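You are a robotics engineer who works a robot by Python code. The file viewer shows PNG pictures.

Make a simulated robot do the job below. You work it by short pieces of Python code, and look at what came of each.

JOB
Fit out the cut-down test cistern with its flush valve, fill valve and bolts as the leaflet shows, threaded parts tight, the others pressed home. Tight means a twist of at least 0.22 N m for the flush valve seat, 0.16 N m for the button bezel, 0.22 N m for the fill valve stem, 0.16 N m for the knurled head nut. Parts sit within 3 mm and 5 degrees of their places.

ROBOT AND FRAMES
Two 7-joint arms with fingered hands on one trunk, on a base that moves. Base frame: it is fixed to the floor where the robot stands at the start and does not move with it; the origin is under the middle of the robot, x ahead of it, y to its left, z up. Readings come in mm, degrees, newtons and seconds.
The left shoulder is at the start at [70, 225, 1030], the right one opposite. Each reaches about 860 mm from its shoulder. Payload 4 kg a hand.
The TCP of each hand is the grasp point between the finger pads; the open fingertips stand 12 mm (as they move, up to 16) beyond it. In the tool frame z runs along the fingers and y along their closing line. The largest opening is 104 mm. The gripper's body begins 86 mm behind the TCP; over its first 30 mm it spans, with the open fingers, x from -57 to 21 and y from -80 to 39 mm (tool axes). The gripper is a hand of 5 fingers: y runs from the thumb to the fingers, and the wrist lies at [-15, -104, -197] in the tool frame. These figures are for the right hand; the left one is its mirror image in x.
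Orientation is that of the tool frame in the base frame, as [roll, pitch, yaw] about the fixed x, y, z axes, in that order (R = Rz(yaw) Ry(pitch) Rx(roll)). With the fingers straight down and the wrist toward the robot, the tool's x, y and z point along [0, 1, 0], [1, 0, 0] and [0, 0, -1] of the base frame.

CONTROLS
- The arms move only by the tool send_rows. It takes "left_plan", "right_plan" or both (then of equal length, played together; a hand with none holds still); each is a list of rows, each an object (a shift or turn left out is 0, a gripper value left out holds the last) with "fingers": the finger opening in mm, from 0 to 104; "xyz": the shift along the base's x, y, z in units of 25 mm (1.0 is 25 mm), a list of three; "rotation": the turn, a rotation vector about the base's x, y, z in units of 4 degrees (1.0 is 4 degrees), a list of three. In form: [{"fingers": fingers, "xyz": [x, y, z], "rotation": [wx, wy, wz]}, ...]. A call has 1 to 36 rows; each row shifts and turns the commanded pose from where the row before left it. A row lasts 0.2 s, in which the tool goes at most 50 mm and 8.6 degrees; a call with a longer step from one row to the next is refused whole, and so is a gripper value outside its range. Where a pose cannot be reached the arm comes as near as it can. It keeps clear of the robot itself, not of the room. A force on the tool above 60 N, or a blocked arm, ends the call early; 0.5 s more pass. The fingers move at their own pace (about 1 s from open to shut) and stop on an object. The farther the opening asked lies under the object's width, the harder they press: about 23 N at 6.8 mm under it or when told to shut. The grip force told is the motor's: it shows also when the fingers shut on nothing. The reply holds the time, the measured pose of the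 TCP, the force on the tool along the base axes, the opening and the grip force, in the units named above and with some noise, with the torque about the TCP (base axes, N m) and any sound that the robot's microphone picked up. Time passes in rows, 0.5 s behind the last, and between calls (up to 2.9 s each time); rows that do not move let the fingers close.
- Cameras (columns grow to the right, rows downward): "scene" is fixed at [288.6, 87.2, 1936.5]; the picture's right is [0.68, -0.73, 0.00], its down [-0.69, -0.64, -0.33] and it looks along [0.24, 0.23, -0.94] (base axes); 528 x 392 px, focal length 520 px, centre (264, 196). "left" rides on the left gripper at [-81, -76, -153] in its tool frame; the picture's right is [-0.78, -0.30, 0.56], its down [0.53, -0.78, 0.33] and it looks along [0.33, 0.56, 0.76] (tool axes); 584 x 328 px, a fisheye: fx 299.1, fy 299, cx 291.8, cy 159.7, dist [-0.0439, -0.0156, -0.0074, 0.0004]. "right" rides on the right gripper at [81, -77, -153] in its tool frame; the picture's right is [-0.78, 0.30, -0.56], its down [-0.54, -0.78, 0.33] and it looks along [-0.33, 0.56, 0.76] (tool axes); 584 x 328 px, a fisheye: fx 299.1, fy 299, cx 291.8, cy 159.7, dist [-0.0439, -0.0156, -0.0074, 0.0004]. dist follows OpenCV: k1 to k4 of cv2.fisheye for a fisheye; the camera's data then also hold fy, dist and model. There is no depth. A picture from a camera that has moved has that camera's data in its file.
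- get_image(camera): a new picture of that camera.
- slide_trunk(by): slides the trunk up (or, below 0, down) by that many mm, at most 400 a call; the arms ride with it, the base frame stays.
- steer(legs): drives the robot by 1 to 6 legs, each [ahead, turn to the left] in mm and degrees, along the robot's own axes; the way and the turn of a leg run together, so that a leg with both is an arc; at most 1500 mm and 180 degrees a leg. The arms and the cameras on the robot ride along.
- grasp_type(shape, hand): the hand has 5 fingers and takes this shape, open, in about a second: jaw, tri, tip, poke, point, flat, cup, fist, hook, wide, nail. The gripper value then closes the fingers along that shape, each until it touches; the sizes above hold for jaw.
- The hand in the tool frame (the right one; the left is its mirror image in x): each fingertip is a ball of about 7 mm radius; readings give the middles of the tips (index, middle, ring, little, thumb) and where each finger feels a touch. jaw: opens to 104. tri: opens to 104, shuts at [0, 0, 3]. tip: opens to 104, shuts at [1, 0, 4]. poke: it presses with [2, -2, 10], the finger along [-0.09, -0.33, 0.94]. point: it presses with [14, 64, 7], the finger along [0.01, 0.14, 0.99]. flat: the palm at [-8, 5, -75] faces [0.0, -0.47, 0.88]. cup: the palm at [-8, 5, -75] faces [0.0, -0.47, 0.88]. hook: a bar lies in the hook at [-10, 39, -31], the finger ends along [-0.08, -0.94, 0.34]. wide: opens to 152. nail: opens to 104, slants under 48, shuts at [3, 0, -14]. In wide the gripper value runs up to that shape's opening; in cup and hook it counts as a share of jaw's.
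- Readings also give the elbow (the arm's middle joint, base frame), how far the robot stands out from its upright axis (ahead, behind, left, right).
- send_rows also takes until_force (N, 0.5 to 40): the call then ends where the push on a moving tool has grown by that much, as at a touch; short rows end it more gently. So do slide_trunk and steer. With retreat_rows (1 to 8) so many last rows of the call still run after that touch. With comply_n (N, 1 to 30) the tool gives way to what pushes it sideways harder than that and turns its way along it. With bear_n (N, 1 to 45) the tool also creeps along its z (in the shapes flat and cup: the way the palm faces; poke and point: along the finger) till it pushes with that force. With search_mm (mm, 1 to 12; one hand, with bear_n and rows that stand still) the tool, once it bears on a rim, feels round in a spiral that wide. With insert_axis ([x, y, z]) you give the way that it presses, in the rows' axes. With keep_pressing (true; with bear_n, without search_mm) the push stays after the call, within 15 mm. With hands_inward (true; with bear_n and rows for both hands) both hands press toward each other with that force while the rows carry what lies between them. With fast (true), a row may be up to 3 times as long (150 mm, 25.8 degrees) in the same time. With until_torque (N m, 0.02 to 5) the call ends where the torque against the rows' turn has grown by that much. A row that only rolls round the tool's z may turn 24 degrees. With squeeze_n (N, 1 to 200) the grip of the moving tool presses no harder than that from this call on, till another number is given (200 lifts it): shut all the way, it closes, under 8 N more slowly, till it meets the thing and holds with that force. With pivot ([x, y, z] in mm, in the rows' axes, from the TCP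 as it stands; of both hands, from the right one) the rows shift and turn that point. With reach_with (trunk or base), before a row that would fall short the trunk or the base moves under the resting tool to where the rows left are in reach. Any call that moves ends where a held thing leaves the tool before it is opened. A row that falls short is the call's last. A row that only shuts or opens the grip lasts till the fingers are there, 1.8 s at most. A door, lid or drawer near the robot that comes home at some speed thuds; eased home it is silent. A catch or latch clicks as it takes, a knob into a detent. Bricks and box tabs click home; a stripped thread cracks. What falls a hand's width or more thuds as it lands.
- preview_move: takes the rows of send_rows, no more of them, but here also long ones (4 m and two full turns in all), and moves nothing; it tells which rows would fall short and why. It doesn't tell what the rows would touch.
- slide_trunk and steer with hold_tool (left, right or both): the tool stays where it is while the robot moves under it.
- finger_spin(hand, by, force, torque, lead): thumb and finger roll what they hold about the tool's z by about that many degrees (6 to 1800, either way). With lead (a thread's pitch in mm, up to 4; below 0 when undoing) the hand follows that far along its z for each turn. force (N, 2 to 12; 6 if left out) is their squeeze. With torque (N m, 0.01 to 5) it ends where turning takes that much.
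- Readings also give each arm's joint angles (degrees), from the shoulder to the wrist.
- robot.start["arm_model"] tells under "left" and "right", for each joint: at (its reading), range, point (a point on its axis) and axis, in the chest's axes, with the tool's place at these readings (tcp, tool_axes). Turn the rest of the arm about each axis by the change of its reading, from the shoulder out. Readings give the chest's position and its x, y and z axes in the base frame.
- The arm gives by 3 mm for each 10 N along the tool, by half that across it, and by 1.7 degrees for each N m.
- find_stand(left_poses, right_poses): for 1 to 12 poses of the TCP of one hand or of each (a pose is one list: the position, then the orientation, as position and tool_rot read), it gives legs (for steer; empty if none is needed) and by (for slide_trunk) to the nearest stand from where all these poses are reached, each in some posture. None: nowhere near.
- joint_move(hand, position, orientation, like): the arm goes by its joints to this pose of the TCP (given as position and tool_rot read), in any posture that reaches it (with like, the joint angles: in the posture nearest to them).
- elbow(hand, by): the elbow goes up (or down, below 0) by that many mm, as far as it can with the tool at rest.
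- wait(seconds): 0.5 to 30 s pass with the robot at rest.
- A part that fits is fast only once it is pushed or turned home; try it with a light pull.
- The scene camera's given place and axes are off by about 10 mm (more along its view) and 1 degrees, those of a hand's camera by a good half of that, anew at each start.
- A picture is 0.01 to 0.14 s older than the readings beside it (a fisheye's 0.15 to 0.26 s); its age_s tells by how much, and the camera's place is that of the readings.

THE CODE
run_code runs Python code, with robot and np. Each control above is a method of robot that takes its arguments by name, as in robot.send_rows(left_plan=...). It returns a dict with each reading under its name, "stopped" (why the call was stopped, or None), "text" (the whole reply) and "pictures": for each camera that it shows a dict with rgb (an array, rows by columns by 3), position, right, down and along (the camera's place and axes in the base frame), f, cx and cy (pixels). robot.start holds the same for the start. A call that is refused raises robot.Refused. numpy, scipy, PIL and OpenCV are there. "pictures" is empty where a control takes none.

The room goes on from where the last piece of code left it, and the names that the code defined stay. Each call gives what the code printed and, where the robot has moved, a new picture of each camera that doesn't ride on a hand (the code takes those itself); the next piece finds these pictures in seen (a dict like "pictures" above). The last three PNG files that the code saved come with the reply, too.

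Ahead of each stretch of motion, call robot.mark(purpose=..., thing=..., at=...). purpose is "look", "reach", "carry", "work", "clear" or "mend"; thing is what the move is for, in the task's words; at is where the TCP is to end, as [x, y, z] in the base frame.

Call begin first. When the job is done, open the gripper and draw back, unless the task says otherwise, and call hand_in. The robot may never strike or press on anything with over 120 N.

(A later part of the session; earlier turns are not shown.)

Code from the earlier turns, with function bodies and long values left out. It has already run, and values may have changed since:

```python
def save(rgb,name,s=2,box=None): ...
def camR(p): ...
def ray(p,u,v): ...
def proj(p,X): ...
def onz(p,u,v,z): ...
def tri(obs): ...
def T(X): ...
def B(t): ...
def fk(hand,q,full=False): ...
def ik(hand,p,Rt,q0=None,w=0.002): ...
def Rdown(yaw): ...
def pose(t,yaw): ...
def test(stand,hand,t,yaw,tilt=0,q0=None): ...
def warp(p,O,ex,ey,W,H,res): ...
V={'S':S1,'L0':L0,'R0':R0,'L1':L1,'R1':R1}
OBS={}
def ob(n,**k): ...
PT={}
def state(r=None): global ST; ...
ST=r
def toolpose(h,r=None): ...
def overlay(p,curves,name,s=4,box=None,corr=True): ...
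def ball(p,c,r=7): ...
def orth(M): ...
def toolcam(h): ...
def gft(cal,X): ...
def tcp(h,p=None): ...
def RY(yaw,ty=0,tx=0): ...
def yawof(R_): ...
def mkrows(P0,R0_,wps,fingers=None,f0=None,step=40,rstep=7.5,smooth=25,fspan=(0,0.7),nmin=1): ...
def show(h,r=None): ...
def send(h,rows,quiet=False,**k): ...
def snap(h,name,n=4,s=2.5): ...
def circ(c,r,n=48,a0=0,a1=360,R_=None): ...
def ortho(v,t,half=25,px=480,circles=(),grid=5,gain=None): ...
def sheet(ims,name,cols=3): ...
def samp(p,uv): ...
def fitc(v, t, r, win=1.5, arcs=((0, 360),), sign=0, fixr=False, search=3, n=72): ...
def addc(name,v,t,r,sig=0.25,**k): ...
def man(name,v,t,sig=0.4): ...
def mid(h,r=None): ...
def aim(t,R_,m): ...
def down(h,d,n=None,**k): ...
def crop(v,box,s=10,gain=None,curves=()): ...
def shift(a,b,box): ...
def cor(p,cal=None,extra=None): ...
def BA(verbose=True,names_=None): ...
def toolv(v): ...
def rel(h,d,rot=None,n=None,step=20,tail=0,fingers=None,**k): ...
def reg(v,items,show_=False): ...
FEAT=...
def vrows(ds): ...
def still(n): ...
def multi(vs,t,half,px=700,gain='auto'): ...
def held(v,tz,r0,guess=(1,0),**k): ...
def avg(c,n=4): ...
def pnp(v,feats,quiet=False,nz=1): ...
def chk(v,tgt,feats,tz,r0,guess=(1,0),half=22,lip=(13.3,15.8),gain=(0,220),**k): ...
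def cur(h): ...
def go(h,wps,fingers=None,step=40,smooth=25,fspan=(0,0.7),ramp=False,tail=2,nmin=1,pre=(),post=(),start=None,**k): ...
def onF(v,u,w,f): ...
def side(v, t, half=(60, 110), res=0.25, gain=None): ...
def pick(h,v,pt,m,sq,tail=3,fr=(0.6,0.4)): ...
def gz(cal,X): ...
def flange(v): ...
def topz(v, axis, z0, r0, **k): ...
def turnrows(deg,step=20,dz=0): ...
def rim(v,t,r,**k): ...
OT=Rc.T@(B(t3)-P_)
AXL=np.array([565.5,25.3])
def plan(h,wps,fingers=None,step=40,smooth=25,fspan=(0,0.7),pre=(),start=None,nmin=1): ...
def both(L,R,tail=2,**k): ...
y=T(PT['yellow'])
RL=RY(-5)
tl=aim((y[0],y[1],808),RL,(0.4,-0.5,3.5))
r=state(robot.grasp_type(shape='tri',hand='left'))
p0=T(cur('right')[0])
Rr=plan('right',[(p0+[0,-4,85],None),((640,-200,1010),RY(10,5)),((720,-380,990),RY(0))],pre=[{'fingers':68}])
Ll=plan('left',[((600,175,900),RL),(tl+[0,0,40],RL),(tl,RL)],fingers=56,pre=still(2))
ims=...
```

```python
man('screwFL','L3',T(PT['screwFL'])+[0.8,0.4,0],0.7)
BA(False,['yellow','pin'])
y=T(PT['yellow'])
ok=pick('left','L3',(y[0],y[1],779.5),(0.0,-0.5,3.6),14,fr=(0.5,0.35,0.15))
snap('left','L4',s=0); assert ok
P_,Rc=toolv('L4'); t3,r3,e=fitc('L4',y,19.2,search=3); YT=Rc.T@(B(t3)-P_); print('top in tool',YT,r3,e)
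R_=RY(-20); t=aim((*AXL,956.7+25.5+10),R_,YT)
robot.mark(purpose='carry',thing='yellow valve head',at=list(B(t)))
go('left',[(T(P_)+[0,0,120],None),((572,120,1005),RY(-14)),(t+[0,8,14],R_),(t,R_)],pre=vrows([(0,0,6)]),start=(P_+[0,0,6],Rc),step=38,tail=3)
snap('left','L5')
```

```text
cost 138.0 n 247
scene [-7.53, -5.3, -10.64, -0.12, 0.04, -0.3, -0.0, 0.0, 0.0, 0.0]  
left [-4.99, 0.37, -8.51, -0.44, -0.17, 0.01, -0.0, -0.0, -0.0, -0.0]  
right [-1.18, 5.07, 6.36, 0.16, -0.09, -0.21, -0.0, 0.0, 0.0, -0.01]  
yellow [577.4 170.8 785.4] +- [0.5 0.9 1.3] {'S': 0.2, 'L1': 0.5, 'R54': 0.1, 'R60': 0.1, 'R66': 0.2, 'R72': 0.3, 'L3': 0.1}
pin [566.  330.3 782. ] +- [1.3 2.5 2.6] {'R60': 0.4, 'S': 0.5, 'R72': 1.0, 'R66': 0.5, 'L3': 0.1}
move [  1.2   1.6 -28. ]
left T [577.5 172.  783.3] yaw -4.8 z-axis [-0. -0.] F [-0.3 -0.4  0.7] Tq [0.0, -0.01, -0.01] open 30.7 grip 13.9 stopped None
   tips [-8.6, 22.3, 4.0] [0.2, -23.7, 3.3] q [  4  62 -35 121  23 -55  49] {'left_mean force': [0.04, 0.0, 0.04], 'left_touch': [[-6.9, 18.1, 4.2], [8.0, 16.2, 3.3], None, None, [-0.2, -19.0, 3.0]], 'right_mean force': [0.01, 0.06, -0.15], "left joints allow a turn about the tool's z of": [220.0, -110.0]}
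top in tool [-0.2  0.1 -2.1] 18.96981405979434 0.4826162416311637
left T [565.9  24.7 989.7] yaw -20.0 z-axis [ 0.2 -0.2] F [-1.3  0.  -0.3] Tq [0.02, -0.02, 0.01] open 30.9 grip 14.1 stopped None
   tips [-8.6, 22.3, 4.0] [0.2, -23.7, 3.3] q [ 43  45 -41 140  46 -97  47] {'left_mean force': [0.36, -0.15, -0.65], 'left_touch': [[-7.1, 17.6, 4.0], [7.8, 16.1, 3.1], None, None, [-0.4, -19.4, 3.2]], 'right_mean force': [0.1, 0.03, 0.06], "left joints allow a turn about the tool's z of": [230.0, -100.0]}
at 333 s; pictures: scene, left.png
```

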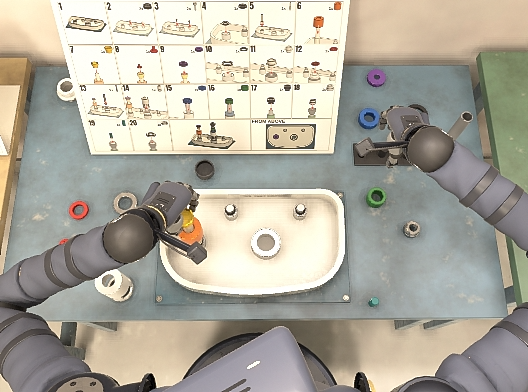

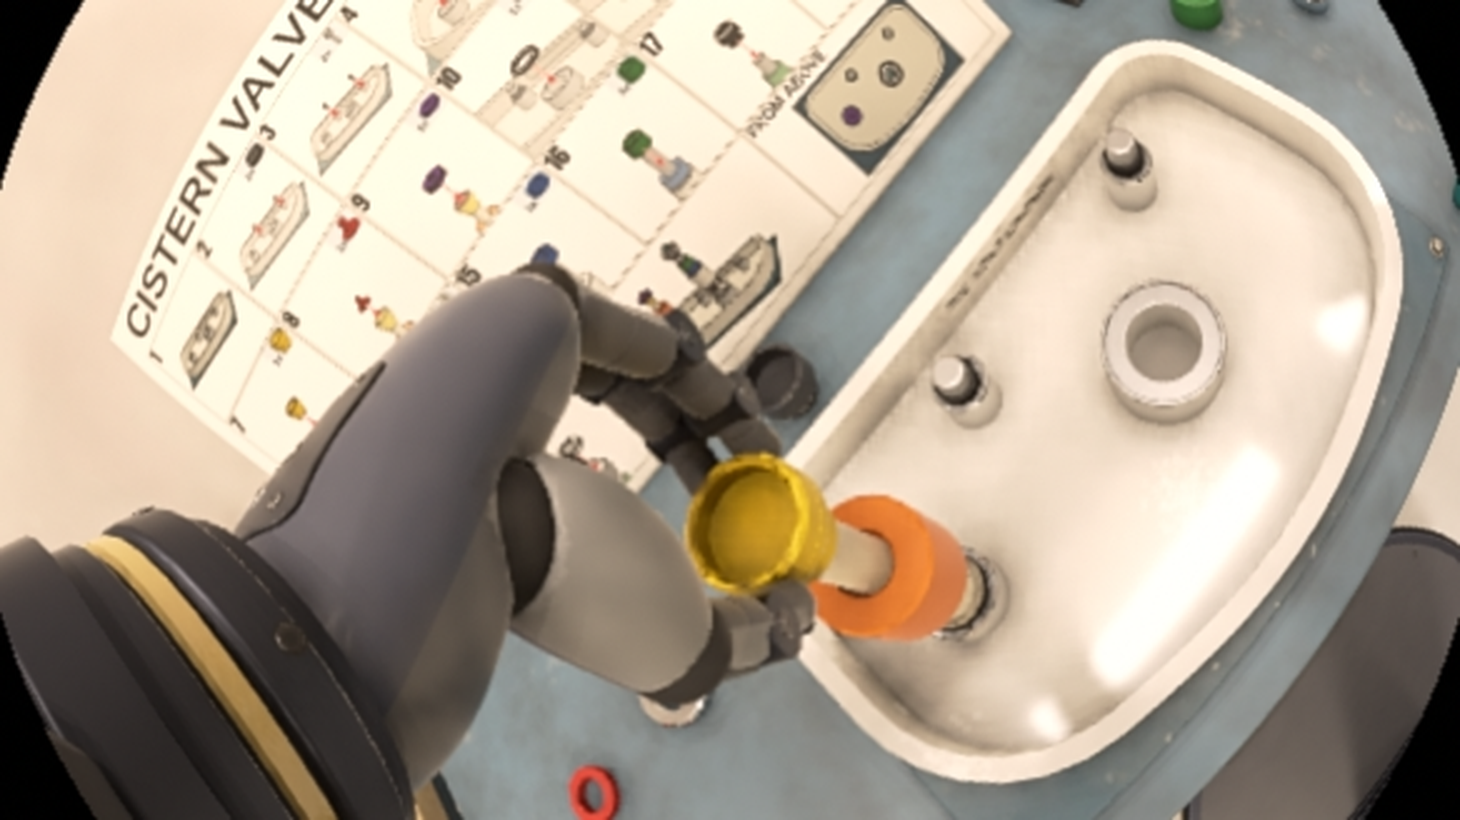

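```python
ims=[addc('bossC','L5',T(PT['bossC']),20.8,search=3,sign=1),addc('b2top','L5',T(PT['b2top']),8.3,search=3,sign=-1),addc('red','L5',T(PT['red']),22,search=3)]
OBS['leafBR']['L5']=(1012/2.5,35/2.5,0.8); OBS['screwFR']['L5']=(1437/2.5,246/2.5,0.6)
BA(False,['bossC'])
P_,Rc=toolv('L5'); c=T(P_+Rc@YT); t3,r3,e=fitc('L5',c,19.1,search=2); print(T(P_),c,t3,r3,e)
tf,rf_,e=fitc('L5',(*AXL,909.7),25.5,search=2,arcs=[(-90,40),(150,270)]); print('float',tf,rf_,e)
ts,rs,e=fitc('L5',(*AXL,909.7),11,search=2,arcs=[(130,290)]); print('float bore',ts,rs,e)
sheet(ims,'a.png')
sheet([side('L5',(*AXL,935),(40,80),0.18),ortho('L5',c,35,px=888,circles=[(*t3,19.1),(t3[0],t3[1],c[2]-12,19.1),(t3[0],t3[1],c[2]-25.5,14.5),(*AXL,956.7,10),(*AXL,909.7,10)])],'b.png',2)
```

```text
bossC L5 [ 563.1 -135.3  806.6] r 20.58 rms 0.21
b2top L5 [637.  -53.7 827.4] r 8.22 rms 0.27
red L5 [652.9 309.9 766.7] r 21.88 rms 0.40
cost 144.3 n 257
scene [-7.28, -5.57, -10.66, -0.13, 0.03, -0.3, -0.0, 0.0, 0.0, 0.0]  
left [-4.8, 0.26, -8.91, -0.48, -0.19, 0.06, -0.0, -0.0, -0.0, -0.0]  
right [-1.07, 4.98, 6.45, 0.16, -0.1, -0.2, -0.0, 0.0, 0.0, -0.01]  
bossC [ 561.  -134.6  806.9] +- [0.5 0.3 0.8] {'S': 0.1, 'L0': 0.1, 'R1': 0.6, 'L1': 0.1, 'R5': 0.0, 'R6': 0.1, 'R7': 0.1, 'R8': 0.1, 'R9': 0.1, 'R10': 0.0, 'R11': 0.0, 'R12': 0.1, 'R13': 0.0, 'R14': 0.1, 'R15': 0.0, 'R16': 0.0, 'R17': 0.0, 'R18': 0.1, 'L5': 0.3}
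[564.8  24.9 989.7] [564.8  24.7 991.8] [565.3  24.1 991.8] 18.344308462910845 0.47280186643114364
float [566.5  25.8 909.7] 25.806599373115276 0.2128104253073684
float bore [565.5  26.1 909.7] 11.07326918727277 0.2829276469985725
at 333 s; pictures: a.png, b.png
```

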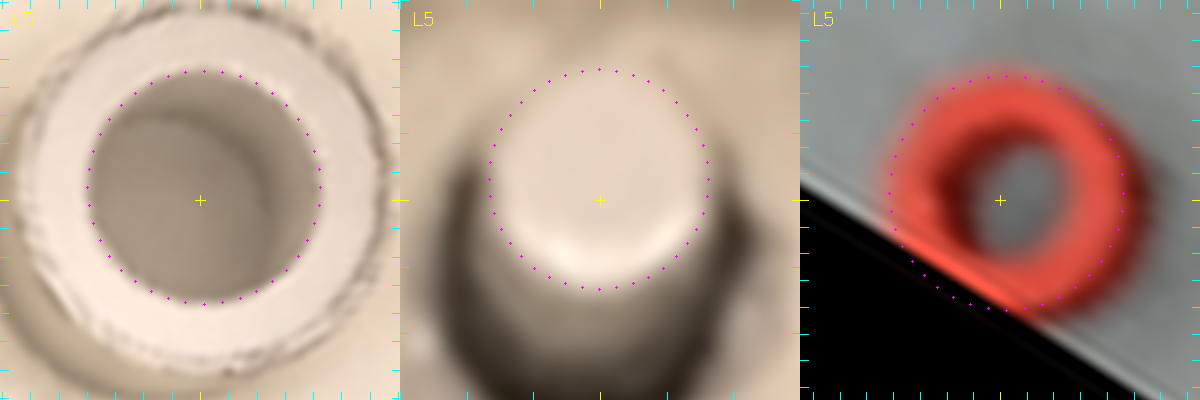

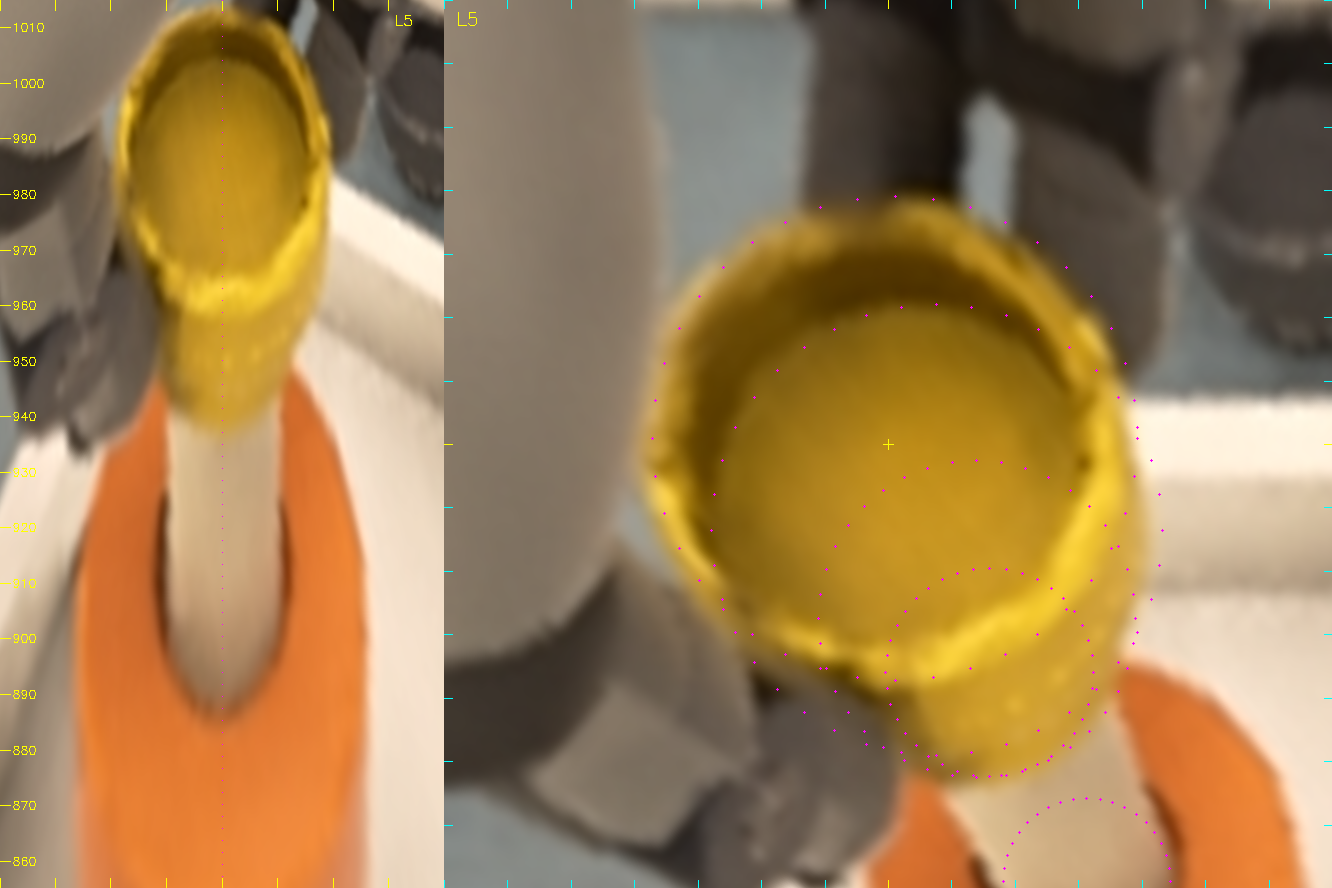

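```python
robot.mark(purpose='work',thing='yellow valve head',at=list(B([565.5,25.3,966])))
r=send('left',vrows([(0.4,0.6,-3)]+[(0,0,-2.5)]*11),until_force=4)
r=state(robot.wait(seconds=0.5))
snap('left','L6',s=0); pnp('L6',['bossC','b2top'],True)
sheet([side('L6',(*AXL,935),(40,70),0.18)],'b.png',2)
```

```text
left T [566.   24.5 974.8] yaw -20.0 z-axis [ 0.2 -0.2] F [ 0.6 -0.5 -3. ] Tq [-0.01, 0.01, 0.01] open 30.2 grip 13.9 stopped stopped in row 9 (left hand): the force on the tool changed by as much as was asked; the commanded pose now lies on the row's line, as far along as the tool got
   tips [-8.6, 20.9, 3.7] [1.3, -23.5, 3.0] q [ 41  46 -42 139  43 -94  46] {'left_touch': [[-6.0, 16.6, 4.3], [8.6, 16.9, 4.6], None, None, [0.8, -18.9, 2.7]], "left joints allow a turn about the tool's z of": [230.0, -100.0], 'stopped in row 9 (left hand)': "the force on the tool changed by as much as was asked; the commanded pose now lies on the row's line, as far along as the tool got"}
  shift [ 0.1  0.4 -0.5] cost 2.7 tool [566.1  25.  974.4]
at 336 s; pictures: scene, b.png
```

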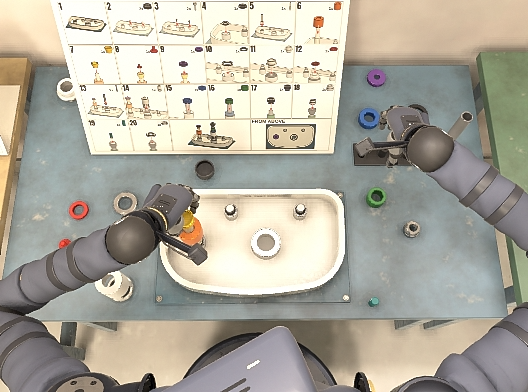

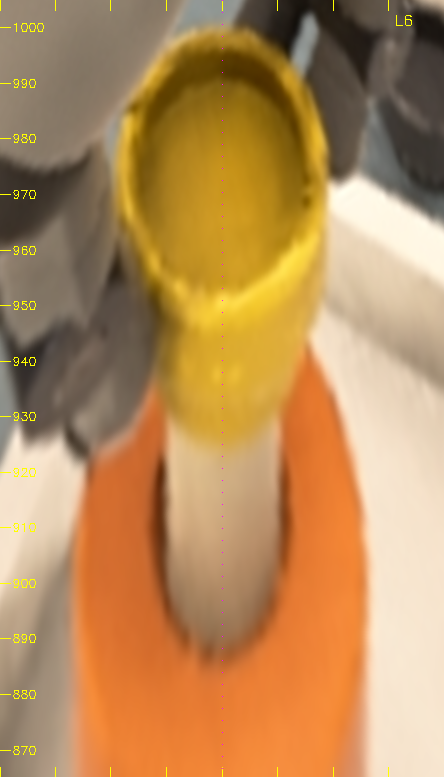

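```python
r=send('left',still(10),bear_n=20,squeeze_n=23)
snap('left','L7',s=0); pnp('L7',['bossC','b2top'],True); topz('L7',AXL,970,18.6,search=4)
sheet([side('L7',(*AXL,935),(40,70),0.18)],'b.png',2)
```

```text
left T [566.2  25.7 951.7] yaw -20.2 z-axis [ 0.2 -0. ] F [-0.6  0.3  2. ] Tq [0.02, -0.1, -0.04] open 24.5 grip 22.9 stopped None
   tips [-9.1, 17.0, 4.0] [-0.9, -17.8, 1.6] q [ 37  46 -44 138  40 -91  45] {'left_mean force': [-0.23, 0.35, 9.64], 'left_touch': [[-6.2, 15.6, -2.4], [6.2, 13.2, 3.2], None, None, [-1.9, -15.9, -4.5]], 'right_mean force': [0.19, -0.16, 0.12], "left joints allow a turn about the tool's z of": [230.0, -30.0], 'heard': 'snap'}
  shift [ 0.  -0.5 -0.1] cost 1.1 tool [566.3  25.  951.6]
L7 rim z 970.5 r 17.80 side miss [ 1.  -2.3] rms 0.38
at 339 s; pictures: scene, b.png
```

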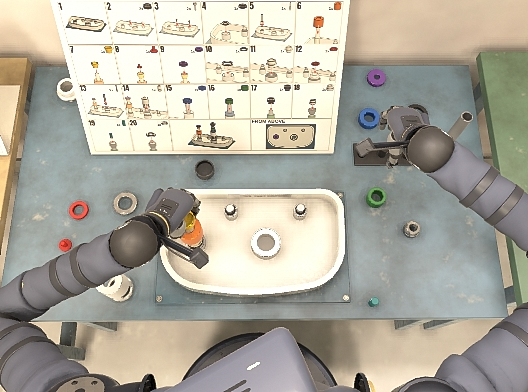

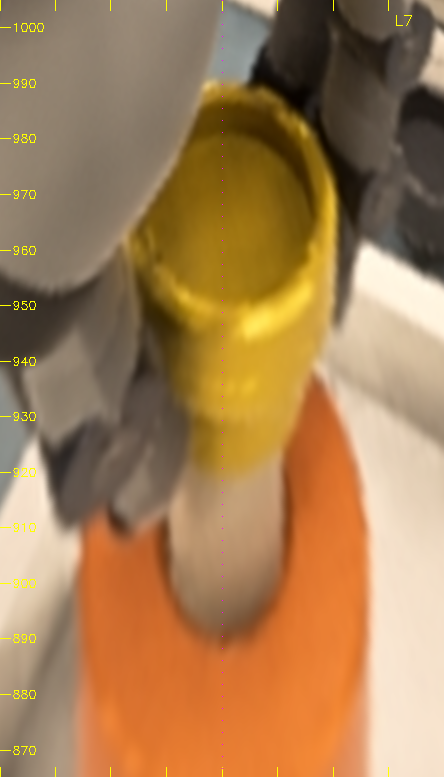

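```python
r=send('left',vrows([(0,0,2)]*3)+still(2),until_force=7)
snap('left','L8',s=0); pnp('L8',['bossC','b2top'],True)
r=send('left',[{'fingers':56}]+vrows([(0,0,12),(0,0,18),(0,0,10)])+still(2))
snap('left','L9',s=0); pnp('L9',['bossC','b2top'],True); topz('L9',AXL,970,18.8,search=3)
sheet([side(v,(*AXL,935),(40,70),0.18) for v in ('L8','L9')],'b.png',2)
```

```text
left T [566.1  26.1 953. ] yaw -20.2 z-axis [ 0.4 -0. ] F [-0.   0.1 -1.3] Tq [-0.01, -0.06, -0.03] open 22.9 grip 22.6 stopped stopped in row 4 (left hand): the force on the tool changed by as much as was asked; the commanded pose now lies on the row's line, as far along as the tool got
   tips [-8.9, 17.7, 3.2] [-0.9, -17.8, 1.6] q [ 37  46 -44 139  40 -91  45] {'left_touch': [[-6.9, 17.1, -1.6], [6.1, 13.1, 2.1], None, None, [-1.3, -15.9, -4.2]], "left joints allow a turn about the tool's z of": [230.0, -30.0], 'stopped in row 4 (left hand)': "the force on the tool changed by as much as was asked; the commanded pose now lies on the row's line, as far along as the tool got"}
  shift [ 0.1  0.1 -0.2] cost 0.4 tool [566.2  26.2 952.8]
left T [565.4  24.3 995.1] yaw -20.2 z-axis [ 0.2 -0.1] F [ 0.5 -0.3 -0.6] Tq [-0.02, -0.01, 0.0] open 55.7 grip 0.0 stopped None
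   tips [-9.3, 34.8, 3.3] [-0.3, -35.6, 3.5] q [ 43  45 -41 140  46 -98  46] {'left_mean force': [-0.61, -0.42, -0.49], 'right_mean force': [-0.29, 0.04, -0.19], "left joints allow a turn about the tool's z of": [230.0, -100.0]}
  shift [-0.5  0.9 -0.8] cost 6.5 tool [564.7  25.4 994.3]
L9 rim z 974.6 r 17.89 side miss [ 0.2 -0.4] rms 0.50
at 342 s; pictures: scene, b.png
```

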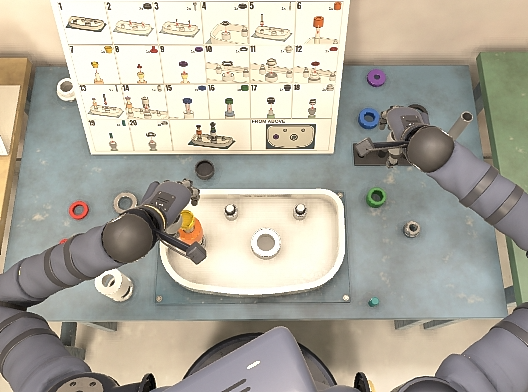

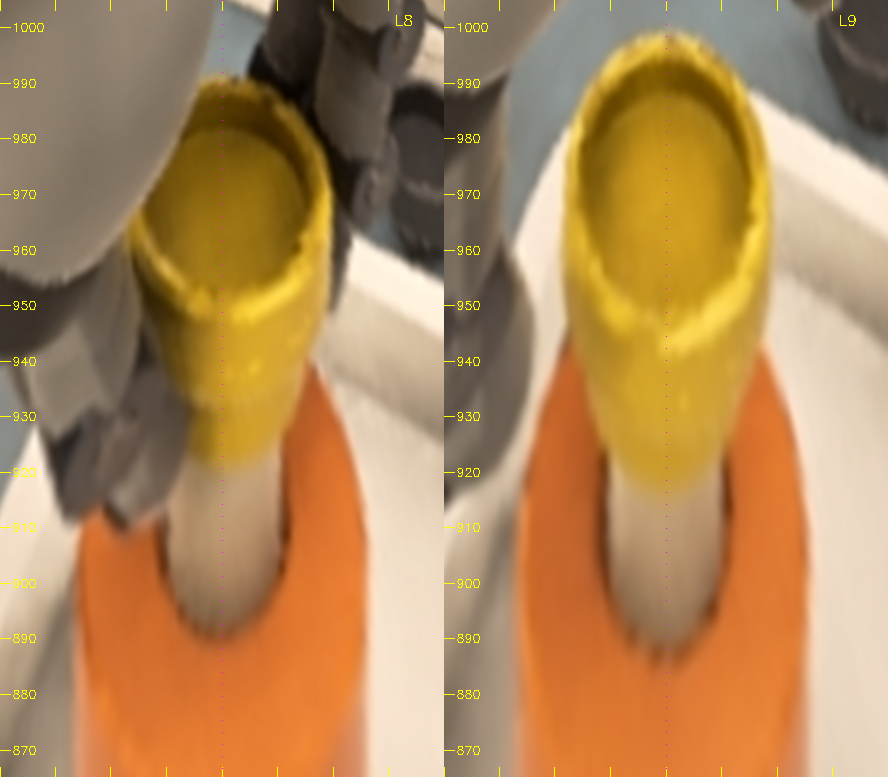

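```python
p=T(PT['pin']); R_=RY(0); t=aim((p[0],p[1],803),R_,(0,-0.5,3.6))
robot.mark(purpose='reach',thing='red diaphragm',at=list(B(t)))
P_,Rc=cur('left')
go('left',[(T(P_)+[3,70,5],None),((570,310,900),R_),(t+[0,0,30],R_),(t,R_)],fingers=30,step=42)
snap('left','L10')
```

```text
left T [566.7 331.7 806.6] yaw 0.0 z-axis [-0.2  0.3] F [ 0.6 -0.1 -0.6] Tq [-0.05, -0.01, -0.01] open 29.8 grip 0.1 stopped None
   tips [-8.1, 21.9, 3.1] [0.1, -22.5, 3.1] q [  1  89 -39 111  36 -26  56] {'left_mean force': [0.02, 0.28, -0.56], 'right_mean force': [0.0, 0.3, -0.04], "left joints allow a turn about the tool's z of": [0.0, -140.0]}
at 345 s; pictures: scene, left.png
```

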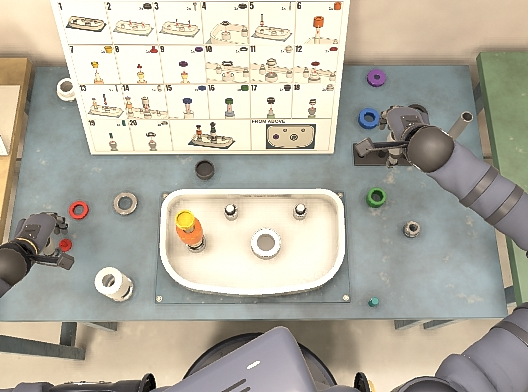

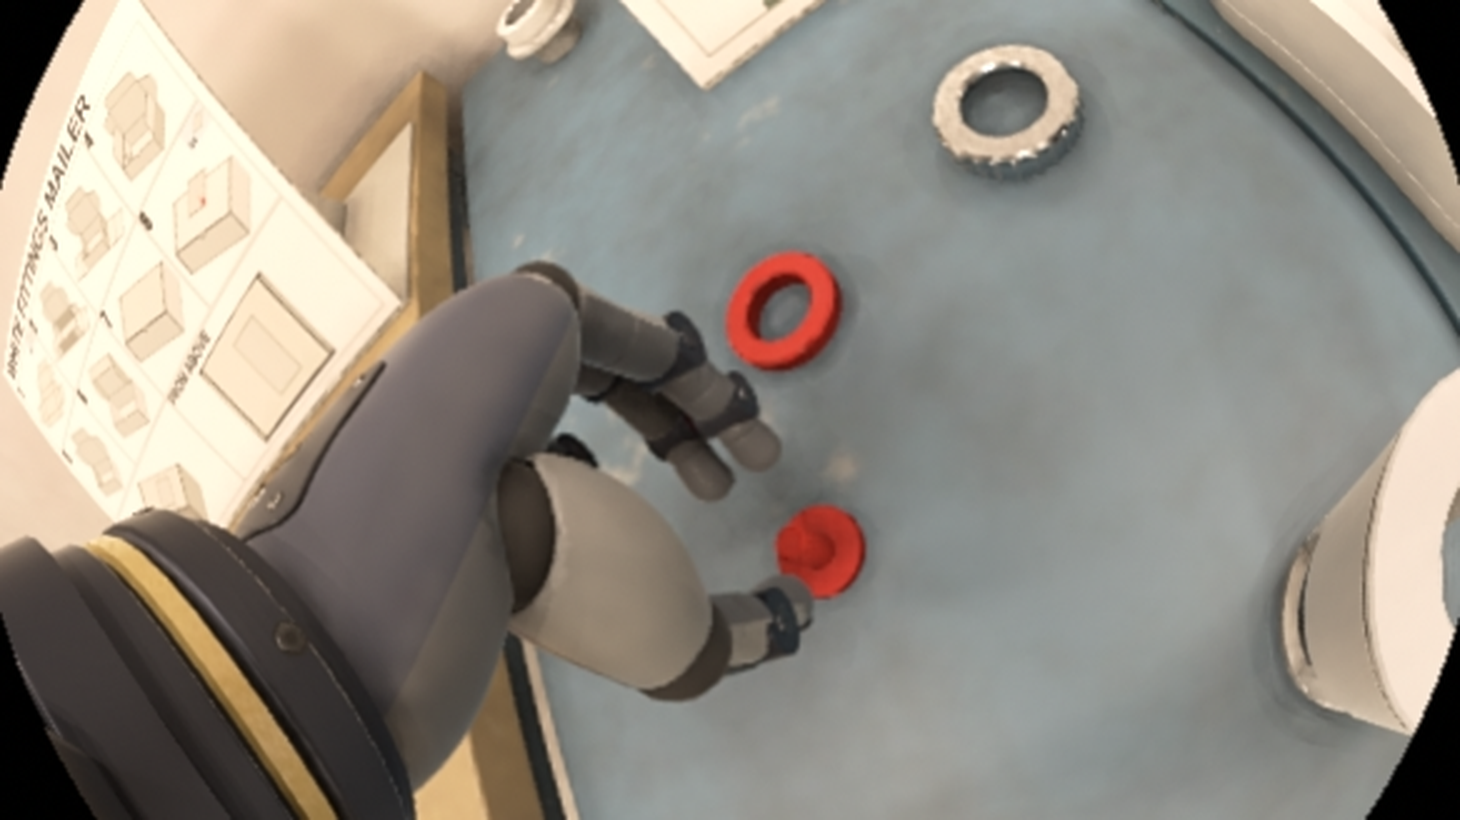

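```python
from PIL import Image
v=V['L10']
print(v.keys())
Image.fromarray(v['rgb']).resize((1460,820),Image.LANCZOS).save('a.png')
```

```text
dict_keys(['position', 'right', 'down', 'along', 'f', 'cx', 'cy', 'fy', 'dist', 'model', 'age_s', 'rgb', 'cam', 'tips'])
at 345 s; pictures: a.png
```

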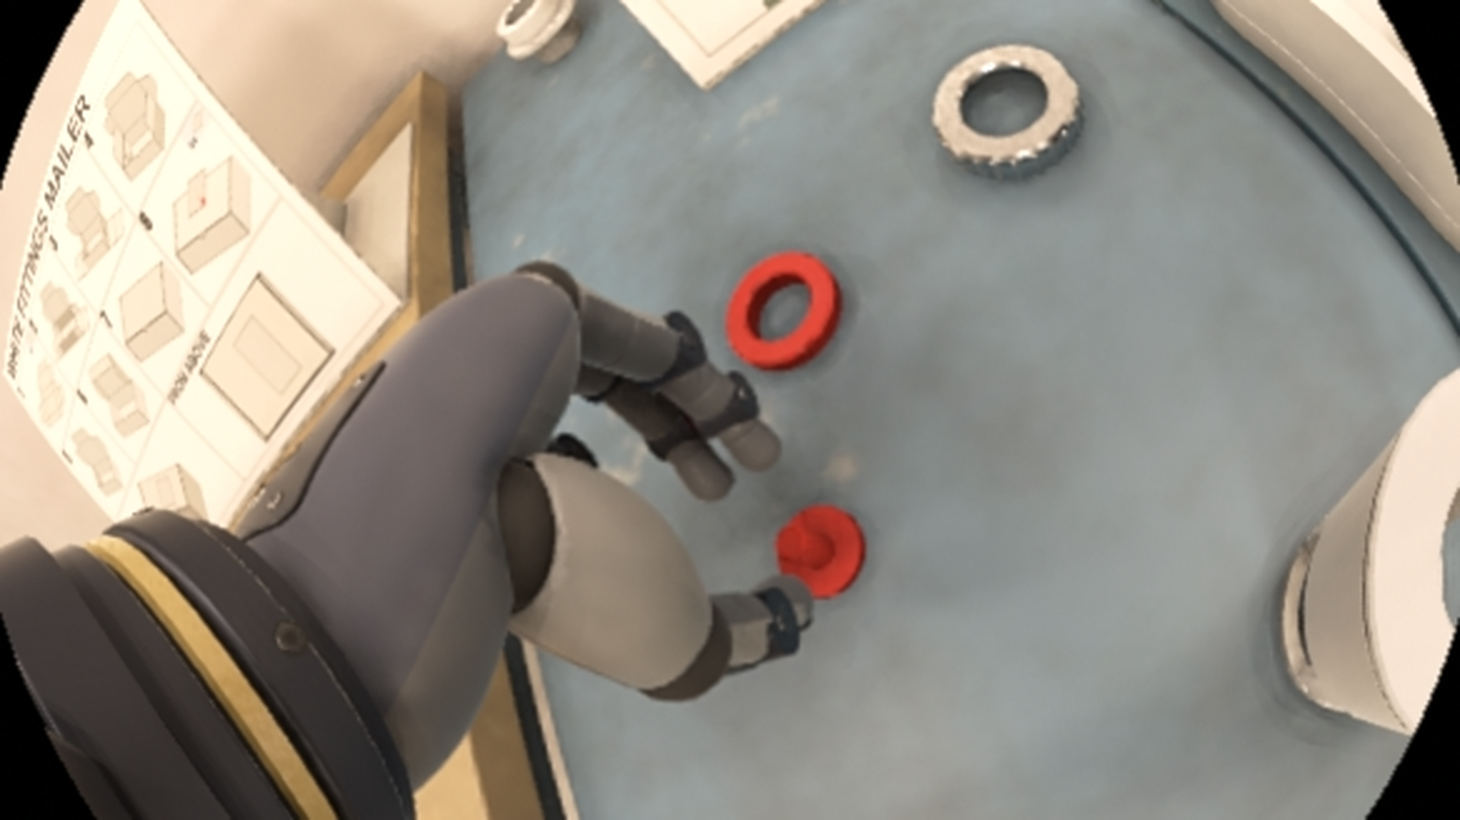

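```python
pnp('L10',['red','bezel'])
ims=[ortho('L10',(566,330.5,763),25,480,circles=[(566,330.5,763,14.25)]),ortho('L10',(566,330.5,781),25,480,circles=[(566,330.5,781,5.5)]),side('L10',(566,330.5,775),(24,24),0.1)]
sheet(ims,'a.png',3)
```

```text
   red [ 0.4 -0.1  0. ] r 22.49 rms 0.21
   bezel [-0.3  0.2  0. ] r 28.01 rms 0.49
  shift [-1.1 -0.3  0.1] cost 7.3 tool [565.5 331.3 806.5]
at 345 s; pictures: a.png
```

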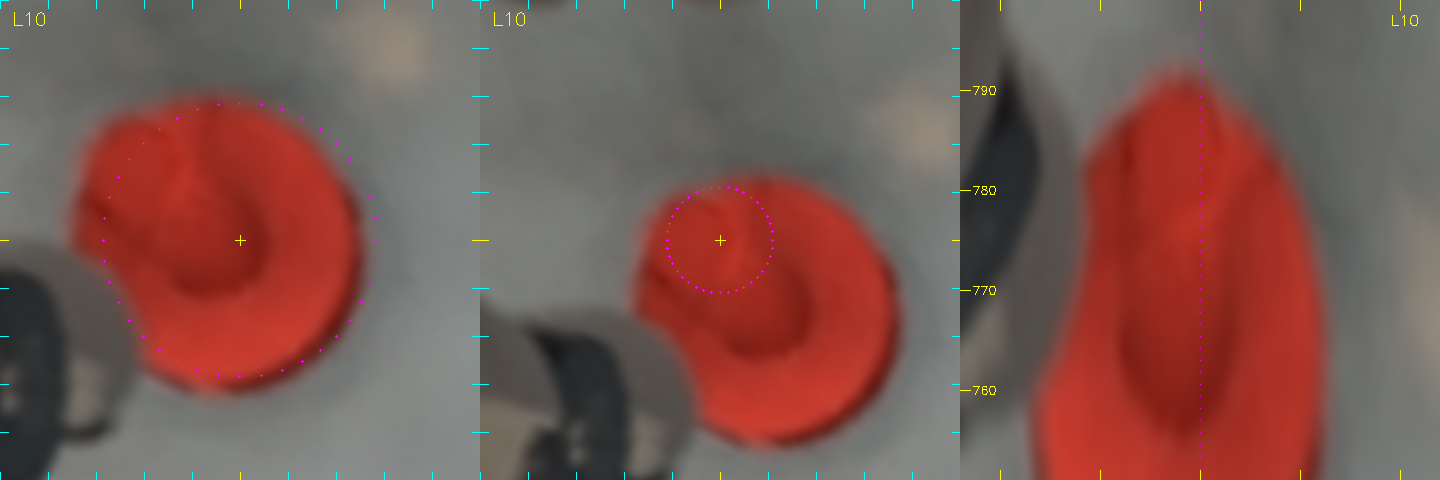

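```python
print(fitc('L10',(566,332.8,763),14.6,arcs=((-60,30),(300-360,20)),search=0))
print(fitc('L10',(566,332.8,763),14.6,arcs=((330,380),),search=0,fixr=True))
print(fitc('L10',(566,332.8,763),14.6,arcs=((140,370),),search=0))
print(fitc('L10',(566,332.8,763),5.6,arcs=((140,310),),search=0))
print(fitc('L10',(565.7,332.8,781),5.6,search=1))
ims=[ortho('L10',(565.8,332.8,763),25,480,circles=[(565.8,332.8,763,14.5),(565.8,332.8,763,5.6)]),ortho('L10',(565.8,332.8,781),25,480,circles=[(565.8,332.8,781,5.5)])]
sheet(ims,'a.png',2)
print(ST['left_fingertips'])
```

```text
(array([565.6, 333.6, 763. ]), np.float64(15.02112261971464), 0.04942915700834426)
(array([566.1, 333.7, 763. ]), 14.6, 0.05207725047967287)
(array([564.9, 332.6, 763. ]), np.float64(15.085095977357861), 0.26780313466475936)
(array([565.8, 333.5, 763. ]), np.float64(6.074606013802351), 0.12374528997363171)
(array([565.7, 332.9, 781. ]), np.float64(5.058293564917905), 0.28864708591107247)
[[-8.1, 21.9, 3.1], [9.2, 22.4, 3.7], [25.7, -6.9, -54.5], [35.6, -7.2, -60.8], [0.1, -22.5, 3.1]]
at 345 s; pictures: a.png
```

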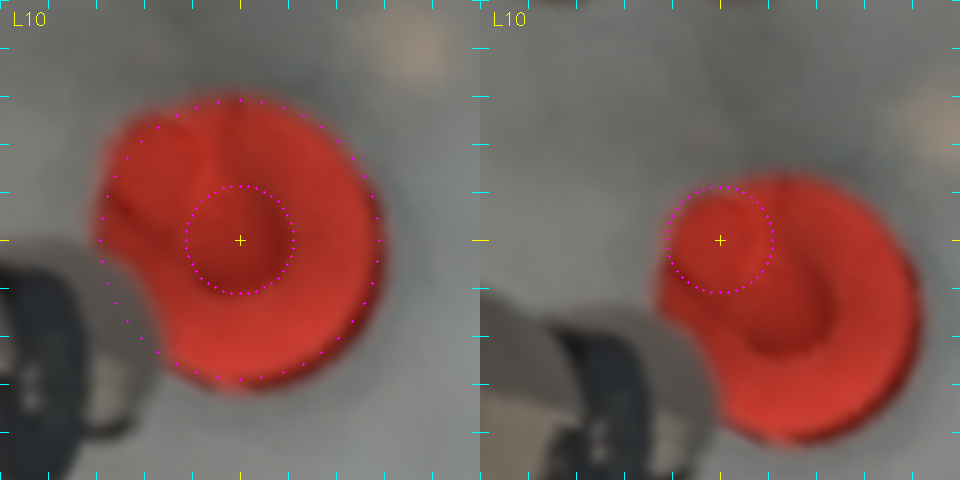

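```python
robot.mark(purpose='reach',thing='red diaphragm',at=list(B([565.8,333.3,781])))
ok=pick('left','L10',(565.8,333.3,777.3),(0.4,1.0,3.6),12)
print(ok)
snap('left','L11')
```

```text
move [ -0.6   1.6 -25.6]
left T [566.1 332.9 780.7] yaw 0.1 z-axis [-0.2  0.2] F [ 0.3  0.5 -1.1] Tq [0.01, -0.01, 0.0] open 1.8 grip 8.3 stopped None
   tips [-9.4, 7.4, 3.8] [-0.1, -11.2, 3.0] q [  1  86 -40 108  33 -26  56] {'left_mean force': [-0.02, 0.04, 0.01], 'left_touch': [[-6.2, 4.0, 4.0], [4.6, 4.4, 4.3], None, None, [-0.1, -5.0, 2.6]], 'right_mean force': [0.23, -0.1, 0.08], "left joints allow a turn about the tool's z of": [0.0, -150.0]}
True
at 348 s; pictures: scene, left.png
```

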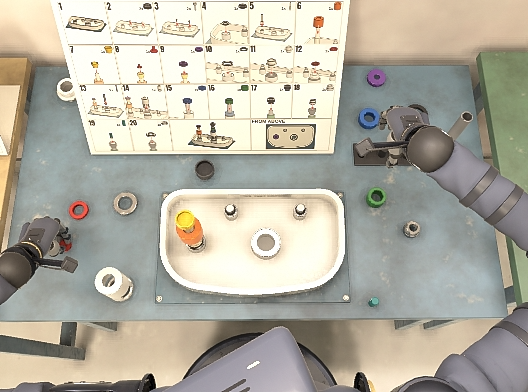

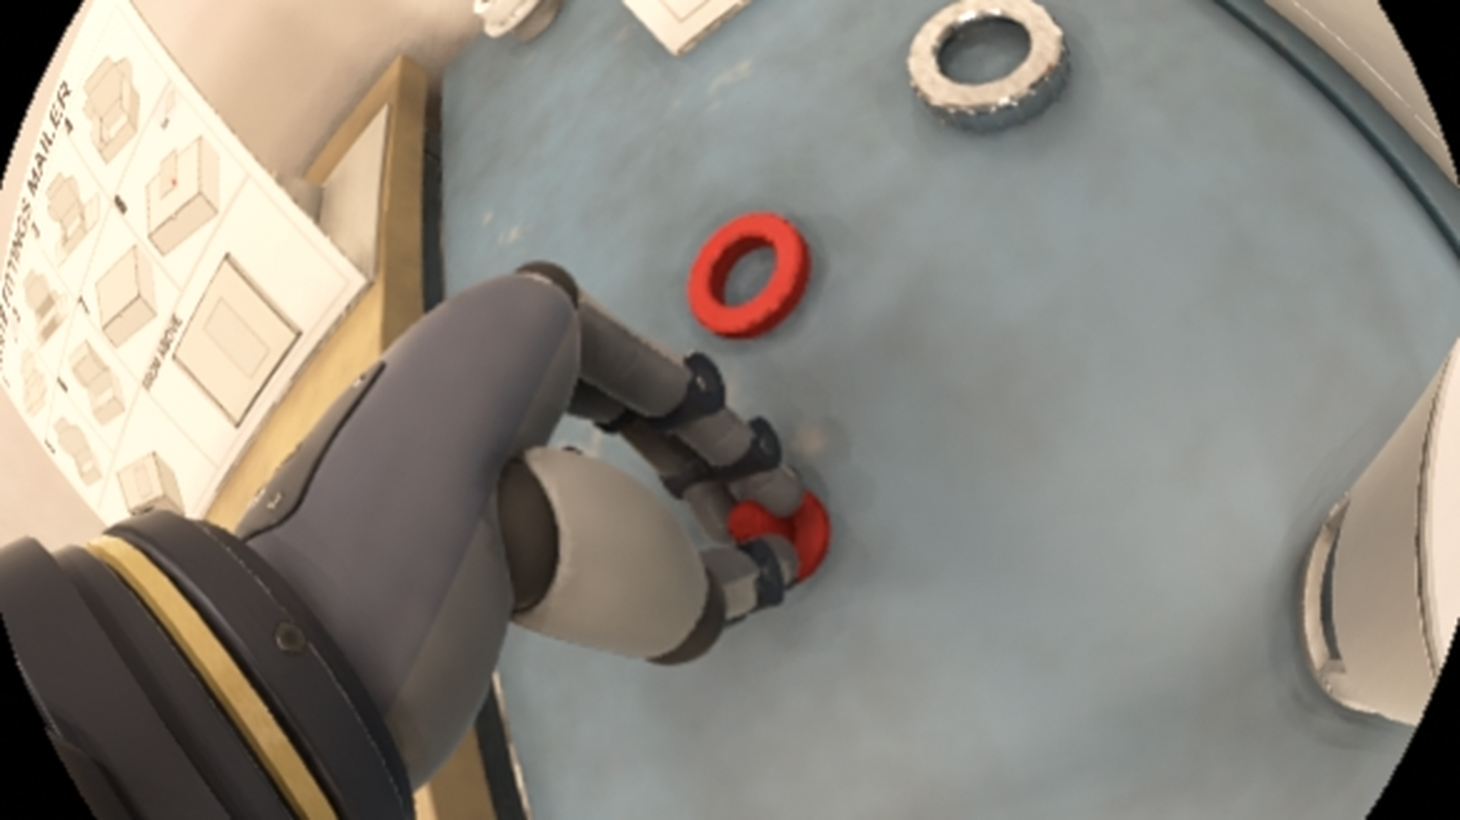

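```python
robot.mark(purpose='carry',thing='red diaphragm',at=list(B([565.5,25.3,985])))
r=go('left',[((566,328,830),0),((566,230,960),-8),((565.5,90,1020),-17),((565.5,25.3,1008),-20)],smooth=50,tail=3)
snap('left','L12')
```

```text
left T [ 567.2   23.7 1008.7] yaw -19.9 z-axis [ 0.2 -0.1] F [1.  0.5 0.3] Tq [-0.06, 0.01, 0.03] open 1.1 grip 11.4 stopped None
   tips [-8.8, 7.0, 5.4] [-1.1, -9.7, 3.8] q [  45   43  -39  139   48 -101   47] {'left_mean force': [0.57, -0.37, -0.12], 'left_touch': [[-5.1, 5.0, 4.6], [4.8, 4.3, 5.3], None, None, [0.1, -5.0, 2.4]], 'right_mean force': [-0.02, -0.07, -0.2], "left joints allow a turn about the tool's z of": [230.0, -100.0]}
at 351 s; pictures: scene, left.png
```

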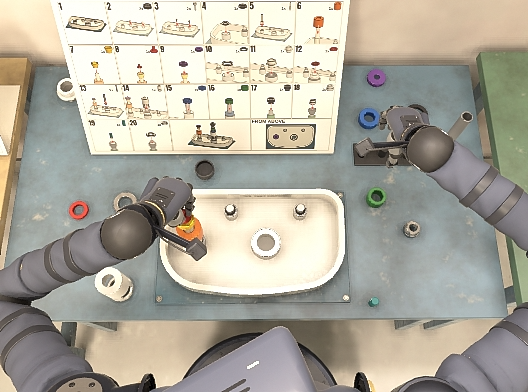

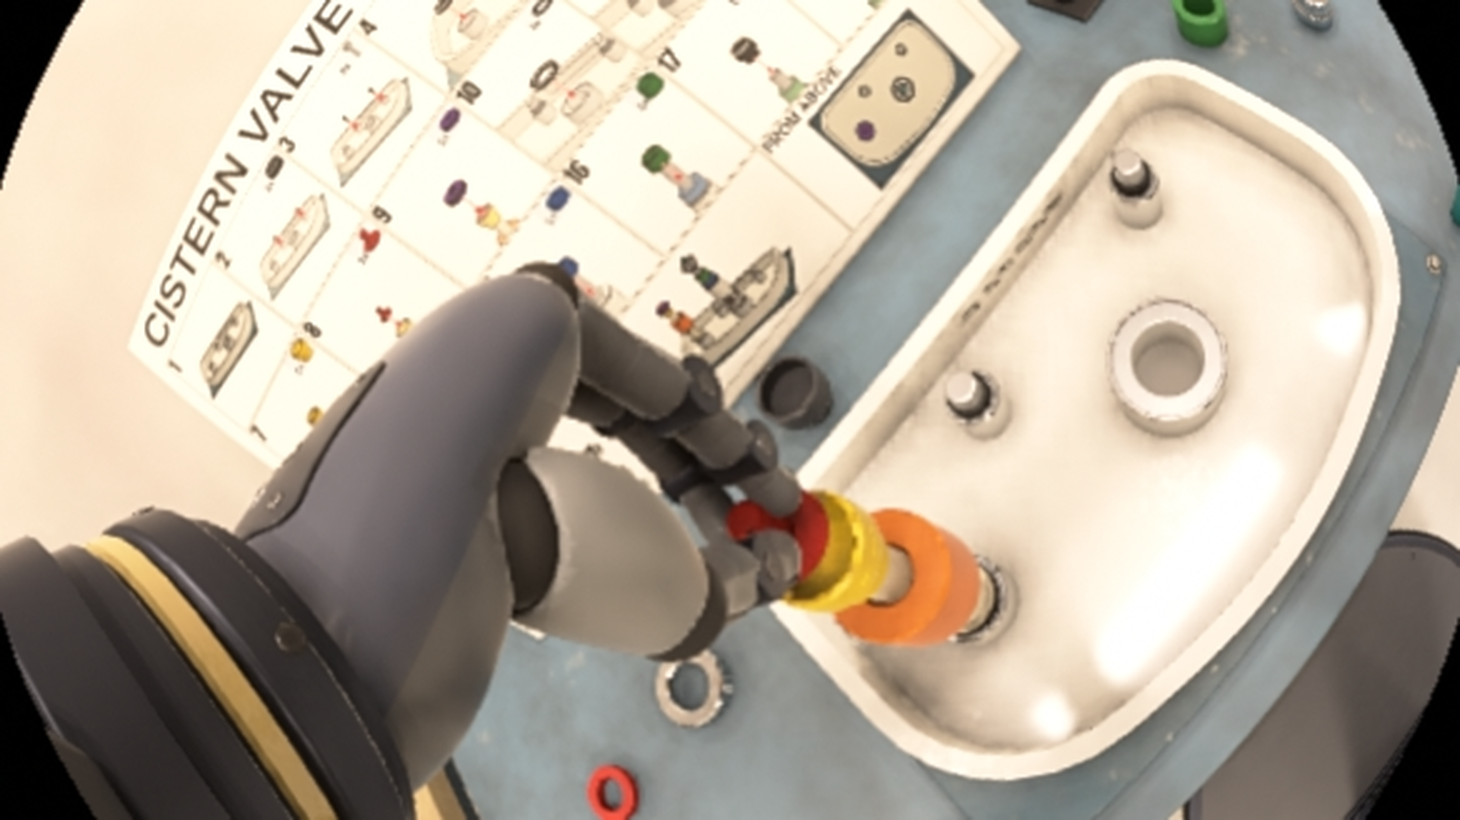

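```python
pnp('L12',['bossC','b2top'])
P_,Rc=toolv('L12')
tp=T(P_)
zt=tp[2]-(780.7-763.3)
print(tp,zt)
t2,r2,e=fitc('L12',(tp[0],tp[1],zt),14.9,arcs=((200,300),),search=2,fixr=True); print('disc',t2,r2,e,Rc.T@(B(t2)-P_))
t3,r3,e=fitc('L12',(565.5,25.3,970),19,arcs=((130,320),),search=2); print('cup',t3,r3,e)
t4,r4,e=fitc('L12',(565.5,25.3,970),15,arcs=((150,290),),search=2); print('cup in',t4,r4,e)
t5,r5,e=fitc('L12',(tp[0],tp[1],zt+18),5.6,search=2); print('pin',t5,r5,e,Rc.T@(B(t5)-P_))
ims=[ortho('L12',t2,25,480,circles=[(*t2,r2),(*t2,6)]),ortho('L12',t3,25,480,circles=[(*t3,r3),(*t4,r4)]),ortho('L12',t5,25,480,circles=[(*t5,r5)])]
sheet(ims,'a.png',3)
```

```text
bossC [ 0.2 -0.2  0. ] r 20.58 rms 0.21
   b2top [-0.1  0.1  0. ] r 8.18 rms 0.32
  shift [-0.7  0.3 -0.4] cost 3.9 tool [ 566.3   24.1 1008.3]
[ 566.3   24.1 1008.3] 990.8550424745172
disc [566.   24.3 990.9] 14.9 0.3517242785614672 [ 0.  -0.4 17.4]
cup [567.9  26.4 970. ] 18.616654647349108 0.34579630817933893
cup in [569.1  26.1 970. ] 16.5717468048721 0.39907934063013467
pin [ 568.    24.1 1008.9] 5.3589089228937 0.3284863946825349 [ 0.5  1.6 -0.6]
at 351 s; pictures: a.png
```

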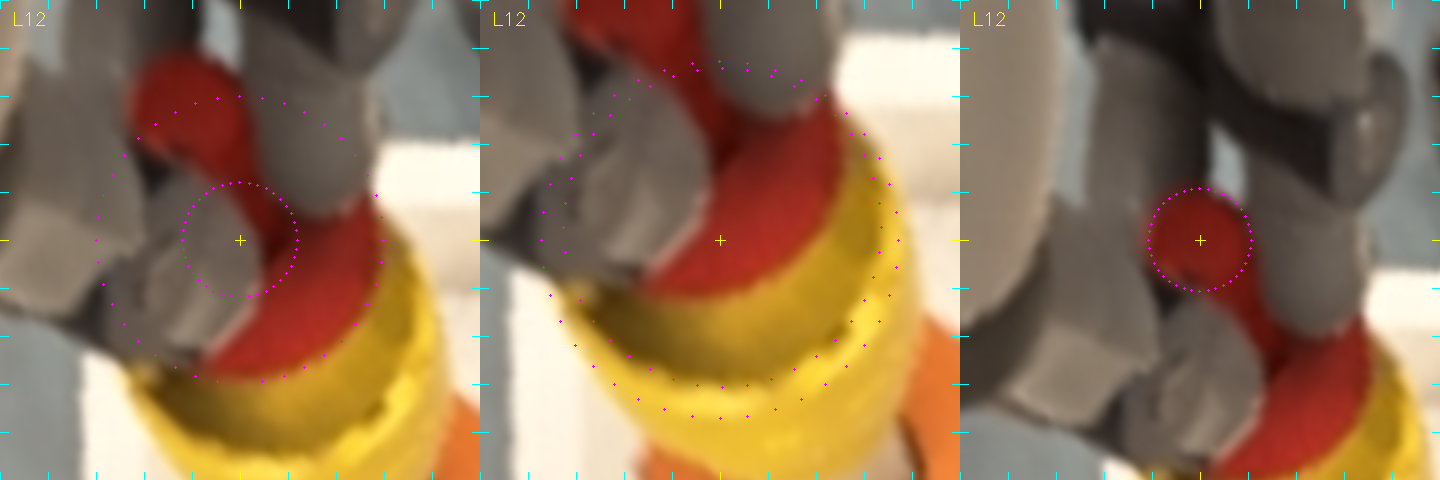

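```python
snap('right','R75',s=0)
print([k for k in V][-14:])
for v in ['R71','R72','R73','R74','R75']:
    print(v,T(V[v]['position']),T(toolv(v)[0]), proj(cor(V[v]),B([565.5,25.3,970])))
ims=[side(v,(565.5,25.3,940),(45,60),0.25) for v in ['R73','R74','R75','L12']]
sheet(ims,'a.png',4)
ims=[ortho(v,(565.5,25.3,970),25,480,circles=[(565.5,25.3,970,19),(565.5,25.3,970,15.4)]) for v in ['R73','R74','L12']]
sheet(ims,'b.png',3)
```

```text
['R72', 'R73', 'R74', 'L3', 'L4', 'L5', 'L6', 'L7', 'L8', 'L9', 'L10', 'L11', 'L12', 'R75']
R71 [ 504.2 -370.4  967. ] [ 581.7 -394.1  795.9] [  8.5 -10.8]
R72 [ 488.5   14.7 1173.2] [ 568.9   24.  1001.1] [278.3 226.4]
R73 [ 489.6   16.1 1074.2] [569.3  25.9 902.4] [334.2 157. ]
R74 [ 487.7   15.8 1072.9] [568.7  25.4 901.2] [335.4 153.3]
R75 [ 643.3 -300.6 1141.1] [ 719.7 -382.2  988.3] [-19.  103.1]
at 351 s; pictures: a.png, b.png
```

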